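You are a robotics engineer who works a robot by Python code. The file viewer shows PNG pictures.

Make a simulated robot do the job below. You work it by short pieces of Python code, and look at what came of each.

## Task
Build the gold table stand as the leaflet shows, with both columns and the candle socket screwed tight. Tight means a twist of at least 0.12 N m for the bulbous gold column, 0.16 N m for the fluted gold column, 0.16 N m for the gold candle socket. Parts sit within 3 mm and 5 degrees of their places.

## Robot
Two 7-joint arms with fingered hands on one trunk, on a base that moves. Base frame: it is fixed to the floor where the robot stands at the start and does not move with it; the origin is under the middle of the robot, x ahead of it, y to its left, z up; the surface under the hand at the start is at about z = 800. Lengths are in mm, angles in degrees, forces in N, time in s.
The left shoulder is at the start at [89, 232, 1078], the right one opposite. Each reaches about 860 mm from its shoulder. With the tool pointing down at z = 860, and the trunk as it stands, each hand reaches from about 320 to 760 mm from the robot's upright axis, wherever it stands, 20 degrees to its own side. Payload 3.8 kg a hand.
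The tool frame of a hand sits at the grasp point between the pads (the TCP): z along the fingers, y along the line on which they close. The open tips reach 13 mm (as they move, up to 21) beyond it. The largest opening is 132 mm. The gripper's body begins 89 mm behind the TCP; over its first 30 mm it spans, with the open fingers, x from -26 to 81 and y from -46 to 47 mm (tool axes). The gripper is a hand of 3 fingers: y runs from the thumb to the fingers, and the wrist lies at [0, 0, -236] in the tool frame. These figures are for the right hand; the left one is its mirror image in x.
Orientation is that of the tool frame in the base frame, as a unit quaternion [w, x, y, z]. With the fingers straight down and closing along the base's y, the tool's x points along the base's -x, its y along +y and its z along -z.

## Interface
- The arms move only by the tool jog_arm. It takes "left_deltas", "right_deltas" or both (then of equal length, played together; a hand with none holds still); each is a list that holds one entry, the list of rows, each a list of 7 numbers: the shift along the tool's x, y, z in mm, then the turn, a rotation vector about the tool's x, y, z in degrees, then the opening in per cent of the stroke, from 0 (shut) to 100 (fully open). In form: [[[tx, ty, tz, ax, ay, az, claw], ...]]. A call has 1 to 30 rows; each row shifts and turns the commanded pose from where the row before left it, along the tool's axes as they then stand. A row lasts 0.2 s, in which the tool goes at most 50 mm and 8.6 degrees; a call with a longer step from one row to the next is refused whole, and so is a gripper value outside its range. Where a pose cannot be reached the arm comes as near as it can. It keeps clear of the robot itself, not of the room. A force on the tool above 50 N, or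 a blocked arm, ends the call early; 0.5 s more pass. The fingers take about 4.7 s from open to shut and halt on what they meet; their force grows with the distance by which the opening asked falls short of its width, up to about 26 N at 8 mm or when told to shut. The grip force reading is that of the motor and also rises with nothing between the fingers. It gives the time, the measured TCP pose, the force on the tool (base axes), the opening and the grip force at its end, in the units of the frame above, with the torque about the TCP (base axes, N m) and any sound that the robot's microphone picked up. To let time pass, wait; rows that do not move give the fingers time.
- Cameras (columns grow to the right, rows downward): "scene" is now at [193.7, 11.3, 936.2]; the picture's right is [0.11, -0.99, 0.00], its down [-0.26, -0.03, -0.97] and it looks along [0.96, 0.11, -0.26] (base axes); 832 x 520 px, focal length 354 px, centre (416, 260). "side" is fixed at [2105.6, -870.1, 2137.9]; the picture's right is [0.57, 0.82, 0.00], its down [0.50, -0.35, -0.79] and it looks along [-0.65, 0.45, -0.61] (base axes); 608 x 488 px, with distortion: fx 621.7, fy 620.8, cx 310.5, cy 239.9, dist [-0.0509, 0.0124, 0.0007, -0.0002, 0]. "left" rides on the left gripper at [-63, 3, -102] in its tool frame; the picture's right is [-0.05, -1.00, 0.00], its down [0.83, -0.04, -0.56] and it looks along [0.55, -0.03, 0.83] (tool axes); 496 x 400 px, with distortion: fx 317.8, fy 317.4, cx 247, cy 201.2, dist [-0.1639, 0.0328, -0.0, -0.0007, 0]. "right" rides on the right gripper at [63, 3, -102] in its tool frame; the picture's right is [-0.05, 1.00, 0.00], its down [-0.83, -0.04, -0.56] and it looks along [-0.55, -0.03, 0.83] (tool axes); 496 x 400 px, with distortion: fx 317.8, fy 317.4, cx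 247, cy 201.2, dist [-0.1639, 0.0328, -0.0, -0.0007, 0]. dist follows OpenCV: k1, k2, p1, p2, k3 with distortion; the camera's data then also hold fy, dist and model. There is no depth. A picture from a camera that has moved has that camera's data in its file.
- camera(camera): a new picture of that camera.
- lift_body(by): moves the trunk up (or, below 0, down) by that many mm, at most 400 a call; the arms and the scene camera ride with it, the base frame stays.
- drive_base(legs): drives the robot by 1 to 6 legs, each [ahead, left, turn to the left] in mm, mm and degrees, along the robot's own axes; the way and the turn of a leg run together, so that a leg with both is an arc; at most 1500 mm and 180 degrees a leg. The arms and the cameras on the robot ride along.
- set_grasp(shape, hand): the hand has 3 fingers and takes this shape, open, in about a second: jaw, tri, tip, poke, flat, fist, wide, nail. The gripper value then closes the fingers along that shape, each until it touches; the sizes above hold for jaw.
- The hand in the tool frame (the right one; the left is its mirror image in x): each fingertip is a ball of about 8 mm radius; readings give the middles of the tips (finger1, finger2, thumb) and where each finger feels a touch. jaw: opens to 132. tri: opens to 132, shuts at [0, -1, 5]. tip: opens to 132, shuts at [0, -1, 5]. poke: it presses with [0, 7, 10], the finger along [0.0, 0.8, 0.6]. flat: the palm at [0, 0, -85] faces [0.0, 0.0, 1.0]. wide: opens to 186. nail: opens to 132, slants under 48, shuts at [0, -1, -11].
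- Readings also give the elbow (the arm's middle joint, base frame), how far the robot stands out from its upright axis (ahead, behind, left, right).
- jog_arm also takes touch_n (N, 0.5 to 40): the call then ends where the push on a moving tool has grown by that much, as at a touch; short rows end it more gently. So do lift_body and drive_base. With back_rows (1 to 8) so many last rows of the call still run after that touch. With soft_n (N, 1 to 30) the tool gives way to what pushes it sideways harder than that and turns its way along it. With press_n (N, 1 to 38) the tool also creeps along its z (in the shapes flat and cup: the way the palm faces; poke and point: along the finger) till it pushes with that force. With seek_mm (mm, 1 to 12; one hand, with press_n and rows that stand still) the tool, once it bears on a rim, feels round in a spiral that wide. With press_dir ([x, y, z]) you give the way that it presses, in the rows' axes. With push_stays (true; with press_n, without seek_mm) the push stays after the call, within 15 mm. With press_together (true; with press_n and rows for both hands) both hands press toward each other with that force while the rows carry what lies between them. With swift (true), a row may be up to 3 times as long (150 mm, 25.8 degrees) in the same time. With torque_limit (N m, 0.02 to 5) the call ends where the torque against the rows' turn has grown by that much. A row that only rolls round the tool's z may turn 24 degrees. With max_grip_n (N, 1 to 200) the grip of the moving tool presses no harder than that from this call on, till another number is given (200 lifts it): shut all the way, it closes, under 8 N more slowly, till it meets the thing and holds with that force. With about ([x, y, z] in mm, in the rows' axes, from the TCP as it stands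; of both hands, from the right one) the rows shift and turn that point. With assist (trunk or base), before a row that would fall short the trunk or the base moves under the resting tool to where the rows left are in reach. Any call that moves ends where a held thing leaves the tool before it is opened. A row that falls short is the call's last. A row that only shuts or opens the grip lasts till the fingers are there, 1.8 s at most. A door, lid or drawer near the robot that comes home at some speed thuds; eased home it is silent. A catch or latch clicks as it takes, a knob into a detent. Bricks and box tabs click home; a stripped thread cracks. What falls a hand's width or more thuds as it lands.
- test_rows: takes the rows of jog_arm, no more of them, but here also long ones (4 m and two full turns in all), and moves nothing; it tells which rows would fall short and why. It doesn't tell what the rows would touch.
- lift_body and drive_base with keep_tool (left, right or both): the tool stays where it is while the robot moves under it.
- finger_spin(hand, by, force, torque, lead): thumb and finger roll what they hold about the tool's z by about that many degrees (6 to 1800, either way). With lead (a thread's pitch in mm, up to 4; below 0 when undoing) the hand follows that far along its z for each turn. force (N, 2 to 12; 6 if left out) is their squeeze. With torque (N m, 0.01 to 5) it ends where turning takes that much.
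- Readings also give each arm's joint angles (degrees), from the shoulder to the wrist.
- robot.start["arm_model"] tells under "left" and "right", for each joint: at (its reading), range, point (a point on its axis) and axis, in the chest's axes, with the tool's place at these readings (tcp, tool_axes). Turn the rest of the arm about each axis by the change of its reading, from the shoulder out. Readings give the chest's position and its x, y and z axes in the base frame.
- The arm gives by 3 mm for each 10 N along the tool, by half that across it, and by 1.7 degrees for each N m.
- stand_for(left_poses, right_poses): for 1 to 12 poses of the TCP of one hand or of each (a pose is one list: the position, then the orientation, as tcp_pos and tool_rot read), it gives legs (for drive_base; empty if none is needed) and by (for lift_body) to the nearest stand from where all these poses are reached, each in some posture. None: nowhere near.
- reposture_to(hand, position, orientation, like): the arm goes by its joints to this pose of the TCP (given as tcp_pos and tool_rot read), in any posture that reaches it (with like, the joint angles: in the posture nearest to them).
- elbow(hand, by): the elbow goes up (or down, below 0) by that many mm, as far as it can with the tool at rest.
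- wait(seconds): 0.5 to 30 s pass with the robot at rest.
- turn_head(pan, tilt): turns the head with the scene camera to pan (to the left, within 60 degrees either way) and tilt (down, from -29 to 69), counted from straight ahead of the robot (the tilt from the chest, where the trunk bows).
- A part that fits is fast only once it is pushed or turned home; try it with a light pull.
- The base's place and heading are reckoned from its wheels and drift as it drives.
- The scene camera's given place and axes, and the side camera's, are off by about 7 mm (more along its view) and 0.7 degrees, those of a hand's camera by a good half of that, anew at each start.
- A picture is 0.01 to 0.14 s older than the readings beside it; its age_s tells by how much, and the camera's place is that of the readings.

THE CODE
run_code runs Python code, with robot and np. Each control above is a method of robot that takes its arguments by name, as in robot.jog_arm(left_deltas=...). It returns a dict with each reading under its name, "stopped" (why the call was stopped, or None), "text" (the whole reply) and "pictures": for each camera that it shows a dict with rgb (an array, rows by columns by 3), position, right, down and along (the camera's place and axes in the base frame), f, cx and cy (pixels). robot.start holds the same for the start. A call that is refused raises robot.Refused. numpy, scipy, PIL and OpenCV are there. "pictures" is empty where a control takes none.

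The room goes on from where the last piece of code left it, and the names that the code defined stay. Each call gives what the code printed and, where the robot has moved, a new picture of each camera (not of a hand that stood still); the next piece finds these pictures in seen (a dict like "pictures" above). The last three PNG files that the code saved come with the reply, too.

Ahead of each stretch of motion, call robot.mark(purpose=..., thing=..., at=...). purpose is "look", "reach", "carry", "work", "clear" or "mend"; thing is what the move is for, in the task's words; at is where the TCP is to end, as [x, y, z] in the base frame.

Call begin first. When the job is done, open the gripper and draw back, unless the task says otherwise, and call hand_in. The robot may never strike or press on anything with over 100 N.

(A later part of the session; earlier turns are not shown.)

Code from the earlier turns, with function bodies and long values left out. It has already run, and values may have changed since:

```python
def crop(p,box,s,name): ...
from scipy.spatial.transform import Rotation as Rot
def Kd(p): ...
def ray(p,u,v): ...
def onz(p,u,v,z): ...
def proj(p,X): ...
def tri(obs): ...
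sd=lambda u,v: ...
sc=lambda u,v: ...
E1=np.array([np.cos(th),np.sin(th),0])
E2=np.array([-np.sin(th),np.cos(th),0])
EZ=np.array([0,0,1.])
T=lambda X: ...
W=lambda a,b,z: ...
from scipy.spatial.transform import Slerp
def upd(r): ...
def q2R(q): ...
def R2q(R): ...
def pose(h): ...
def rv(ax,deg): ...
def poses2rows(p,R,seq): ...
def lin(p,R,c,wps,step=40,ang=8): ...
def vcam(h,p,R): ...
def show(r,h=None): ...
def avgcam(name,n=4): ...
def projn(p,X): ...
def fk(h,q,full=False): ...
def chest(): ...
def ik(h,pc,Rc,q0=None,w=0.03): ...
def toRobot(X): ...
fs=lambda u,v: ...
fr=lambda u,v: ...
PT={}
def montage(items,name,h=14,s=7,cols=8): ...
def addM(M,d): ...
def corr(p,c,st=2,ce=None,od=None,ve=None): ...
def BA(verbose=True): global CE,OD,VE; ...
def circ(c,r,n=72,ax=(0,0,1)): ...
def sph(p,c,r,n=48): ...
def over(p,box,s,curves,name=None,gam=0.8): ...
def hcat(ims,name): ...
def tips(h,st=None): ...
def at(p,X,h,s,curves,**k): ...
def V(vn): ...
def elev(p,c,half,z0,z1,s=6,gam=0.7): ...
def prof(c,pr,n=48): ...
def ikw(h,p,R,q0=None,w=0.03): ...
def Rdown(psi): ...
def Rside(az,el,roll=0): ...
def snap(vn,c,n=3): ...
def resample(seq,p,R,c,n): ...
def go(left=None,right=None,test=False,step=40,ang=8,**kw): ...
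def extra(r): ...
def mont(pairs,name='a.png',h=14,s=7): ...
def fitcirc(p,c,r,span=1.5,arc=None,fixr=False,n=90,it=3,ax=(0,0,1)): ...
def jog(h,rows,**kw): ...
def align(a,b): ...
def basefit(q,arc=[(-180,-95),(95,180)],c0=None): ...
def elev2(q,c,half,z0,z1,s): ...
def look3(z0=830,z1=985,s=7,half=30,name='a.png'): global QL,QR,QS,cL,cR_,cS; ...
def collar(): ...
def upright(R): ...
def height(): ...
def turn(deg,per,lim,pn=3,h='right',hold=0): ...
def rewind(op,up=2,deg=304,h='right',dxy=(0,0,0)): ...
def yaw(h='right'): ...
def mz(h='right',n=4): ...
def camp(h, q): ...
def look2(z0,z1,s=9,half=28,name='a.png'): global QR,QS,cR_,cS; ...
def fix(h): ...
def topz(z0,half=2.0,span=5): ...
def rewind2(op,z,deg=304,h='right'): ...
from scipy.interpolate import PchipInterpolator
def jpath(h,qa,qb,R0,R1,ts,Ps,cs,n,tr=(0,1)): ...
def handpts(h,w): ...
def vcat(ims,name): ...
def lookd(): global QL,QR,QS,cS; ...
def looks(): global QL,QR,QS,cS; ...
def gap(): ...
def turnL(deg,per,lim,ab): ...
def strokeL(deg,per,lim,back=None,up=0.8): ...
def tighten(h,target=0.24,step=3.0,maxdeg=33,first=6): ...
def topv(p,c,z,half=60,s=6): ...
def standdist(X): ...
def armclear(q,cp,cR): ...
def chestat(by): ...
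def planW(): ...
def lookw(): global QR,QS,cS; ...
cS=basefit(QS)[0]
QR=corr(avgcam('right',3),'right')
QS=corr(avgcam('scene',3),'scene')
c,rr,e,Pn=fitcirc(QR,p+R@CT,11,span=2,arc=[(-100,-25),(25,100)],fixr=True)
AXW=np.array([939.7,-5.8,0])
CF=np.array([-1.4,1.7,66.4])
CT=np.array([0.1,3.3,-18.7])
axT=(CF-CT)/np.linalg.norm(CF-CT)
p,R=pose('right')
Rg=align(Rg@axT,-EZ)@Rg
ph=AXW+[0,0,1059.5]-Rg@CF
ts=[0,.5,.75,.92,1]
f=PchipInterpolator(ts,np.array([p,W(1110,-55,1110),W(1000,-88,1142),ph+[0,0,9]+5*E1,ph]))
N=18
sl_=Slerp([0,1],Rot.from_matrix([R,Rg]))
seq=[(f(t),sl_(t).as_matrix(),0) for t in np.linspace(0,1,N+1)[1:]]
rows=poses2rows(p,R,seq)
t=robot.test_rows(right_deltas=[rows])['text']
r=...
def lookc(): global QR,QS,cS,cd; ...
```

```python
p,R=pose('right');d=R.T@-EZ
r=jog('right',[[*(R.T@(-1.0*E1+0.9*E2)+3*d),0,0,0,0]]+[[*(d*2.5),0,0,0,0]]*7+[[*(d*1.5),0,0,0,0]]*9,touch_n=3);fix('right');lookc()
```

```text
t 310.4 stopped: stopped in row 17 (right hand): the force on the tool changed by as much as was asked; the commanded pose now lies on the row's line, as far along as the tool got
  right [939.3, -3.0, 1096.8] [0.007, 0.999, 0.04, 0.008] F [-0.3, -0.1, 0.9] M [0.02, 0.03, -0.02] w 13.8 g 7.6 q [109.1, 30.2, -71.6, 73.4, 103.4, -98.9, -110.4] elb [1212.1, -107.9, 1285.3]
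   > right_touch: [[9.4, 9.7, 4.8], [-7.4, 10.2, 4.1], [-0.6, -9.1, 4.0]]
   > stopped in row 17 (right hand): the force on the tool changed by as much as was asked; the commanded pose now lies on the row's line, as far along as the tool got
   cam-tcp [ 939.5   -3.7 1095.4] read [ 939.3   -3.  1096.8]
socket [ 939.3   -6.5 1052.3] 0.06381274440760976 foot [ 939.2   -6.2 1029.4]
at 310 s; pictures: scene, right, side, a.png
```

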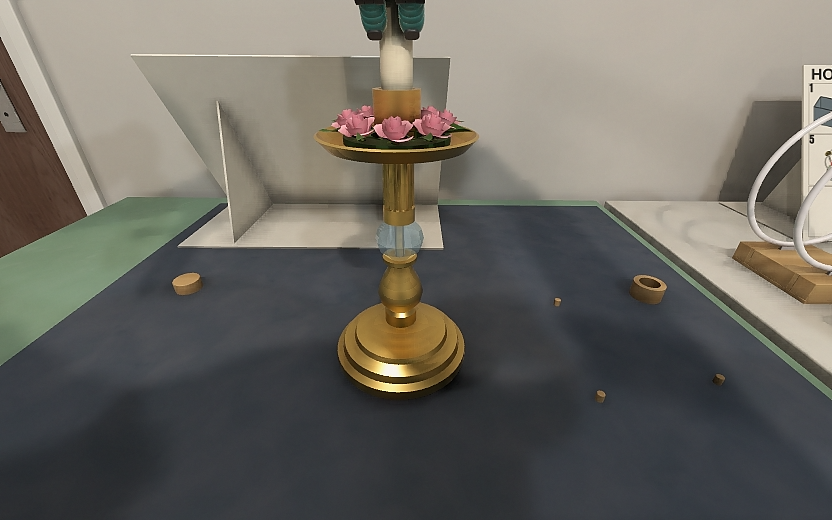

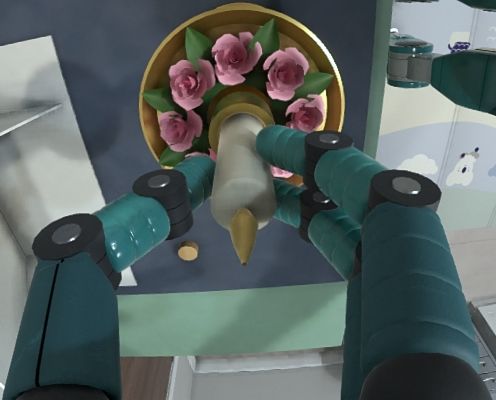

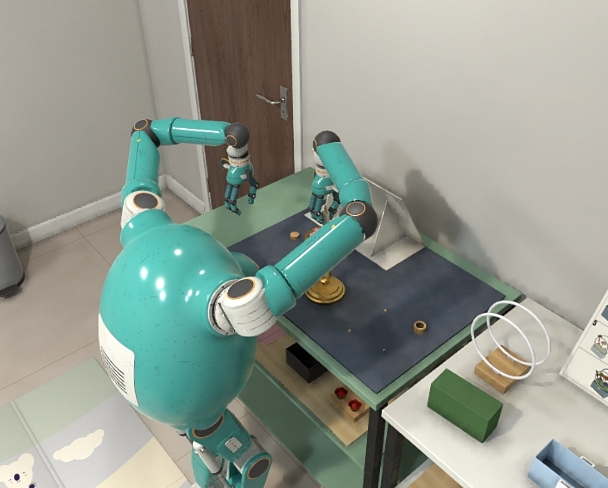

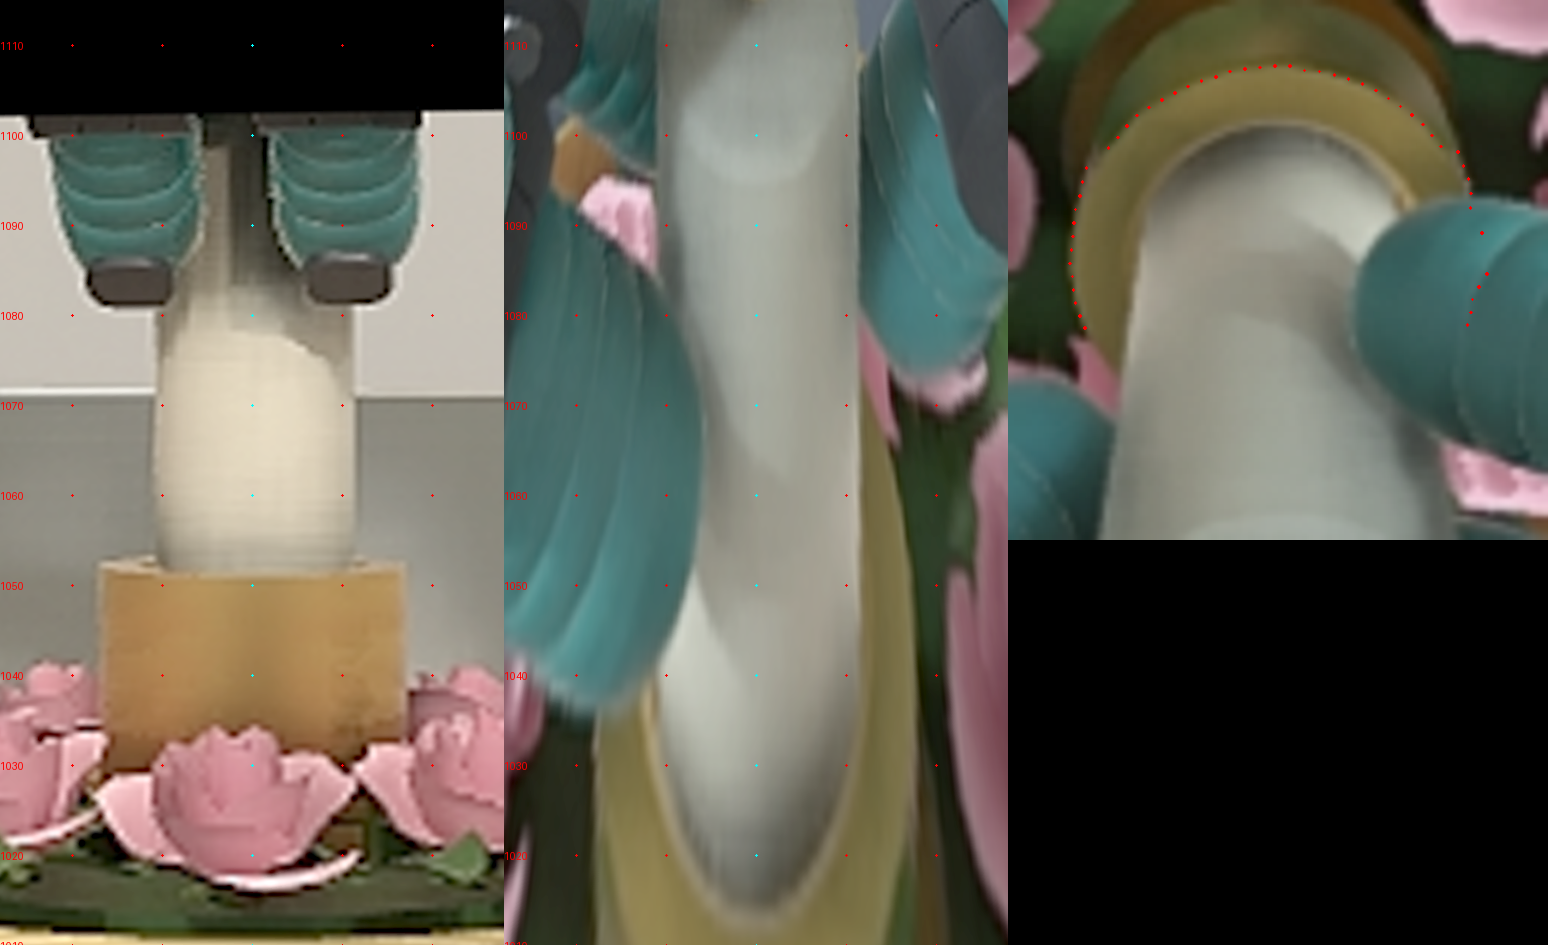

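```python
q=V('l4');c,rr,e,_=fitcirc(q,PT['sock'],17,span=1.5);print(c,rr,e)
zs=np.arange(812,830,.25);uv=np.array([projn(q,np.r_[c[:2],z]) for z in zs])
g=q['rgb'].astype(float).mean(2)[322:342,318:338];m=g<45;yy,xx=np.nonzero(m);hc=np.array([xx.mean()+318.5,yy.mean()+322.5])
i=np.linalg.norm(uv-hc,axis=1).argmin();print(hc,uv[i],'floor z',zs[i],'depth',c[2]-zs[i])
at(q,c,36,14,prof(c,[(17,c[2]),(4,zs[i]),(11,zs[i]),(12.6,c[2])]),name='a.png')
```

```text
[ 787.3 -102.8  843.3] 17.09525074539877 0.04372379587354125
[326.8 331.6] [326.8 331.6] floor z 820.25 depth 23.02981329005445
at 310 s; pictures: a.png
```

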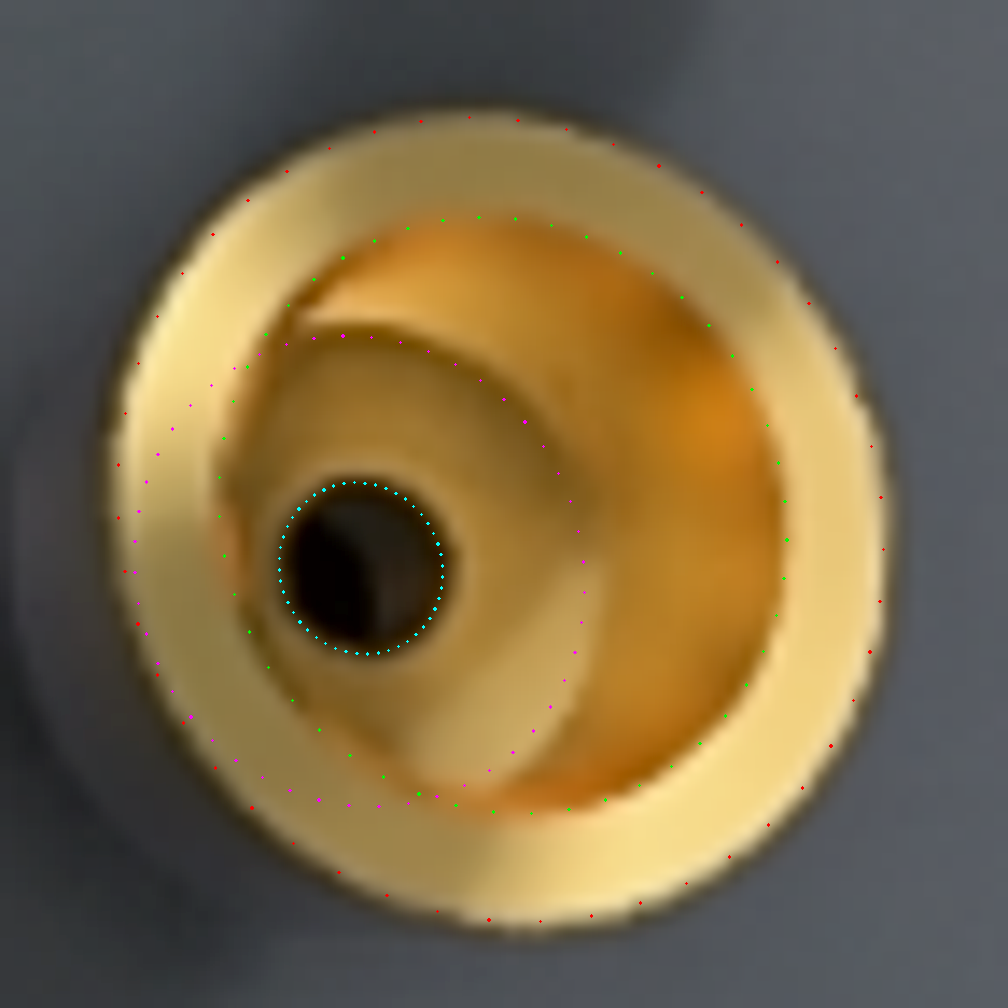

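```python
p,R=pose('right');pe=W(1130,-130,1130);robot.mark(purpose='clear',thing='candle',at=pe.tolist())
r=jog('right',[[0,0,0,0,0,0,33]]);print(r['right_fingertips'])
r=go(right=[(p+R[:,0]*45+[0,0,10],R,33,15),(pe,R,33,32)])
QR=corr(avgcam('right',3),'right');QS=corr(avgcam('scene',3),'scene');cS=basefit(QS)[0];print(cS);SD=avgcam('side',3)
hcat([elev(QS,cS,75,795,1105,3.4),over(QR,(120,100,370,400),3.4,[])],'a.png');crop(SD,(200,130,480,400),4,'b.png')
```

```text
t 311.7 stopped: None
  right [939.1, -3.0, 1096.5] [0.007, 0.999, 0.04, 0.008] F [-1.1, 0.4, 0.0] M [-0.01, 0.0, 0.0] w 42.8 g 0.0 q [109.0, 30.2, -71.6, 73.5, 103.3, -98.9, -110.4] elb [1212.1, -107.9, 1285.3]
   > left_mean force: [0.02, -0.18, 0.11]
   > right_mean force: [-0.03, 0.11, 0.47]
[[12.2, 28.2, 5.2], [-13.0, 29.5, 5.5], [0.3, -31.7, 4.3]]
t 314.0 stopped: None
  right [1139.3, -7.0, 1128.6] [0.007, 0.999, 0.04, 0.007] F [0.9, -0.4, 0.9] M [-0.03, 0.01, -0.05] w 42.8 g 0.1 q [102.3, 62.0, -65.8, 96.0, 107.3, -103.9, -118.8] elb [1386.5, -146.9, 1289.8]
[939.6  -5.5 838. ]
at 314 s; pictures: scene, right, side, a.png, b.png
```

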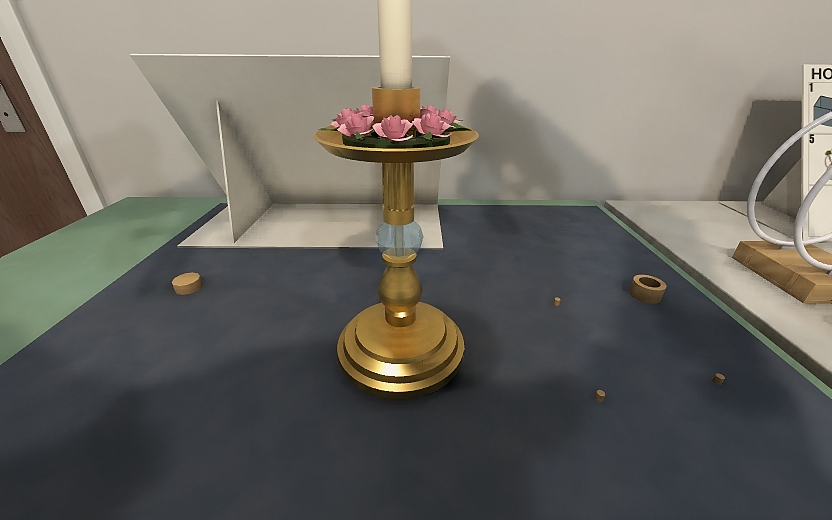

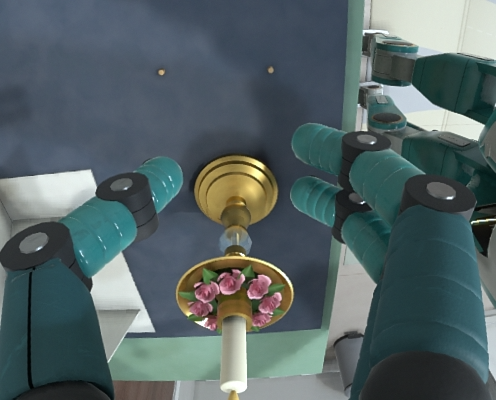

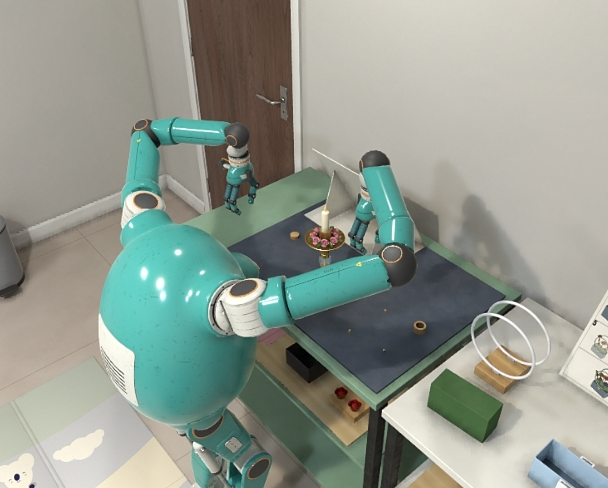

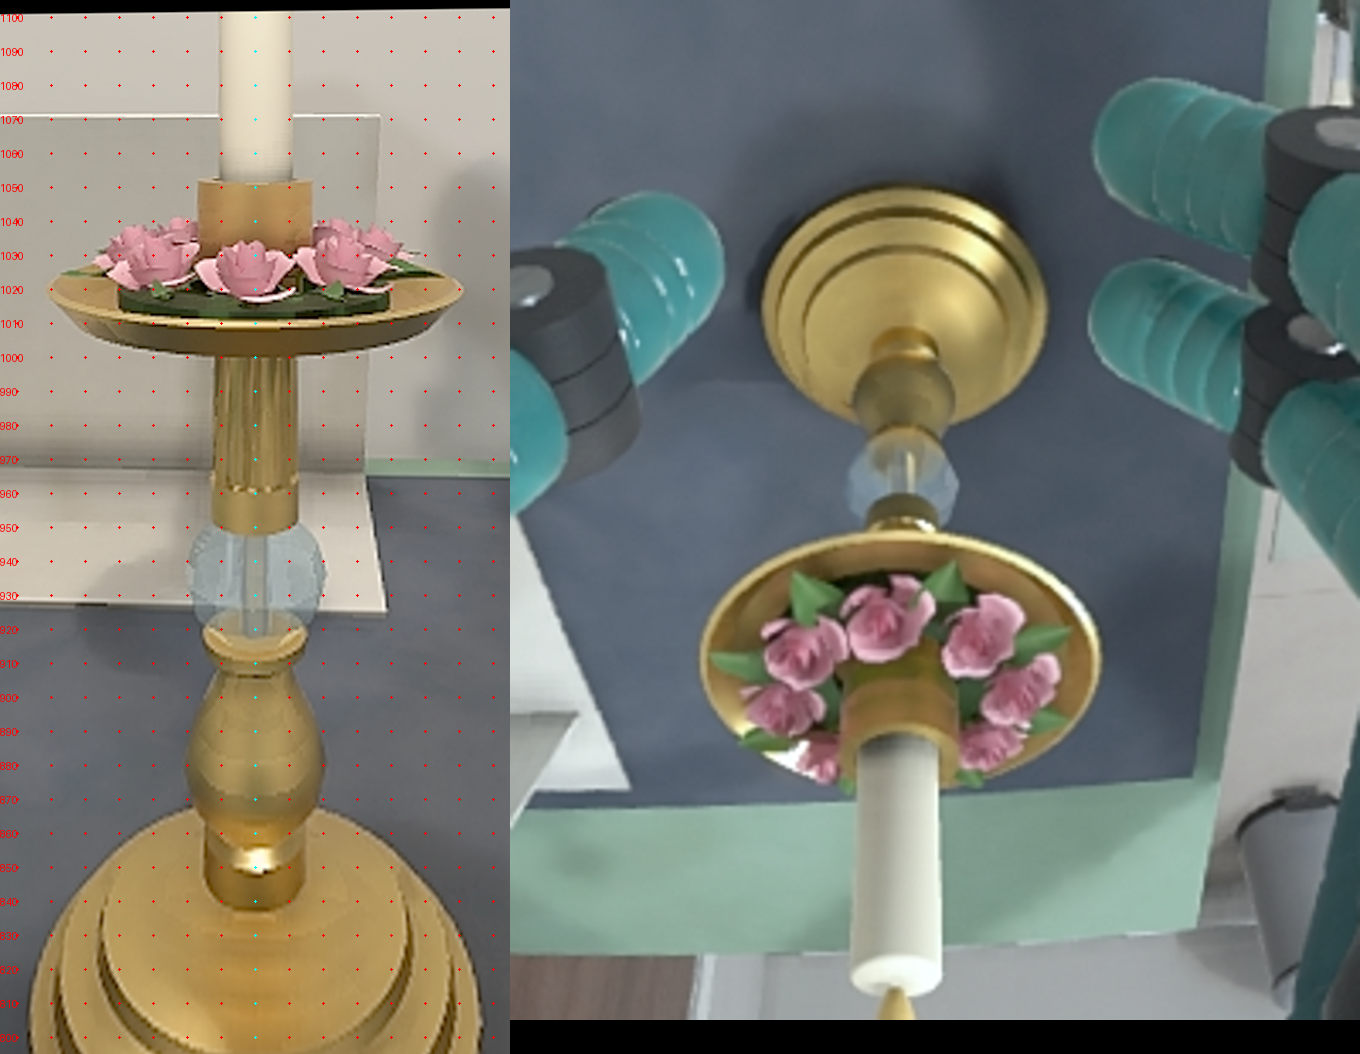

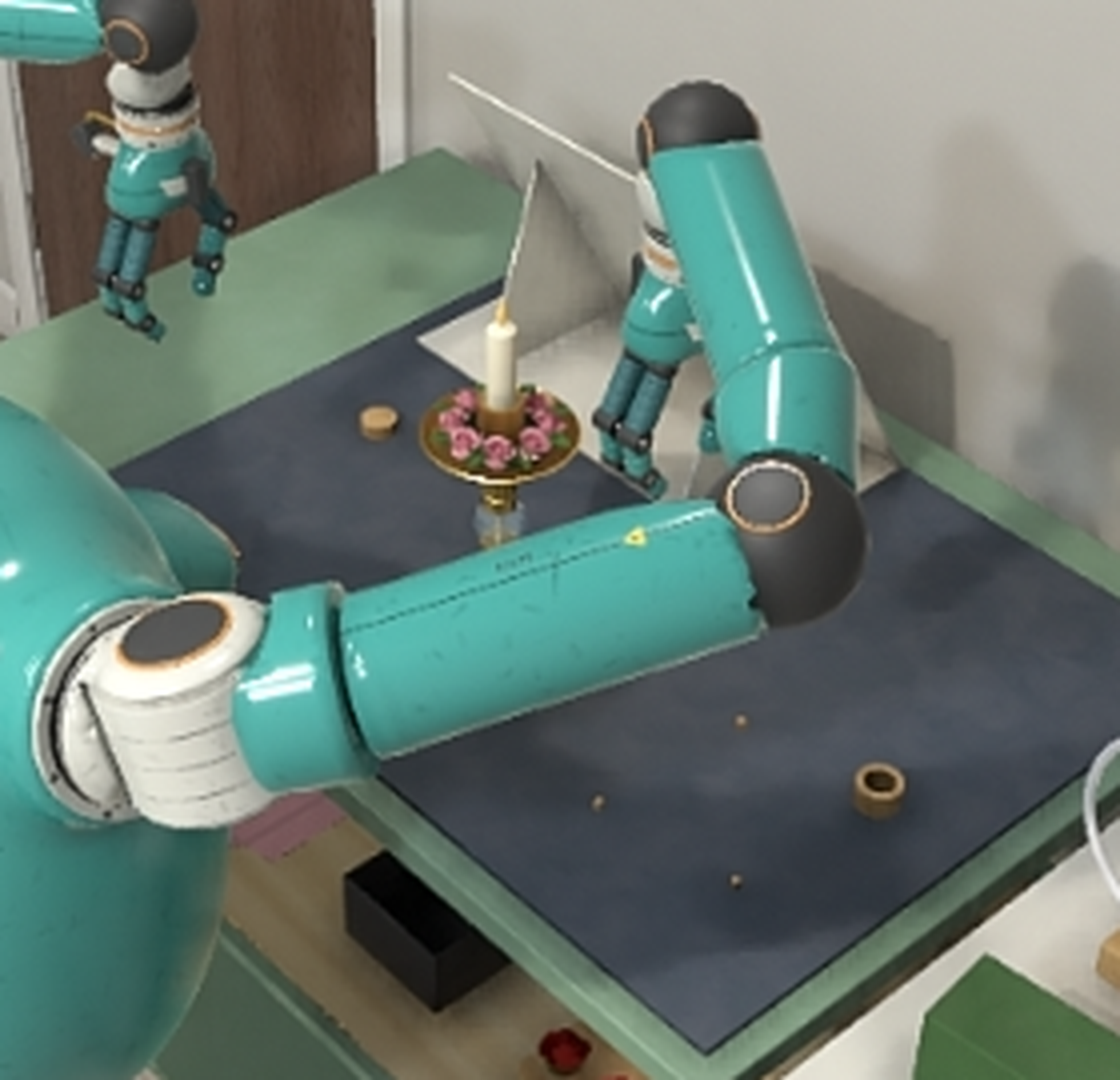

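Request:
hand_in()

```text
Handed in.
```

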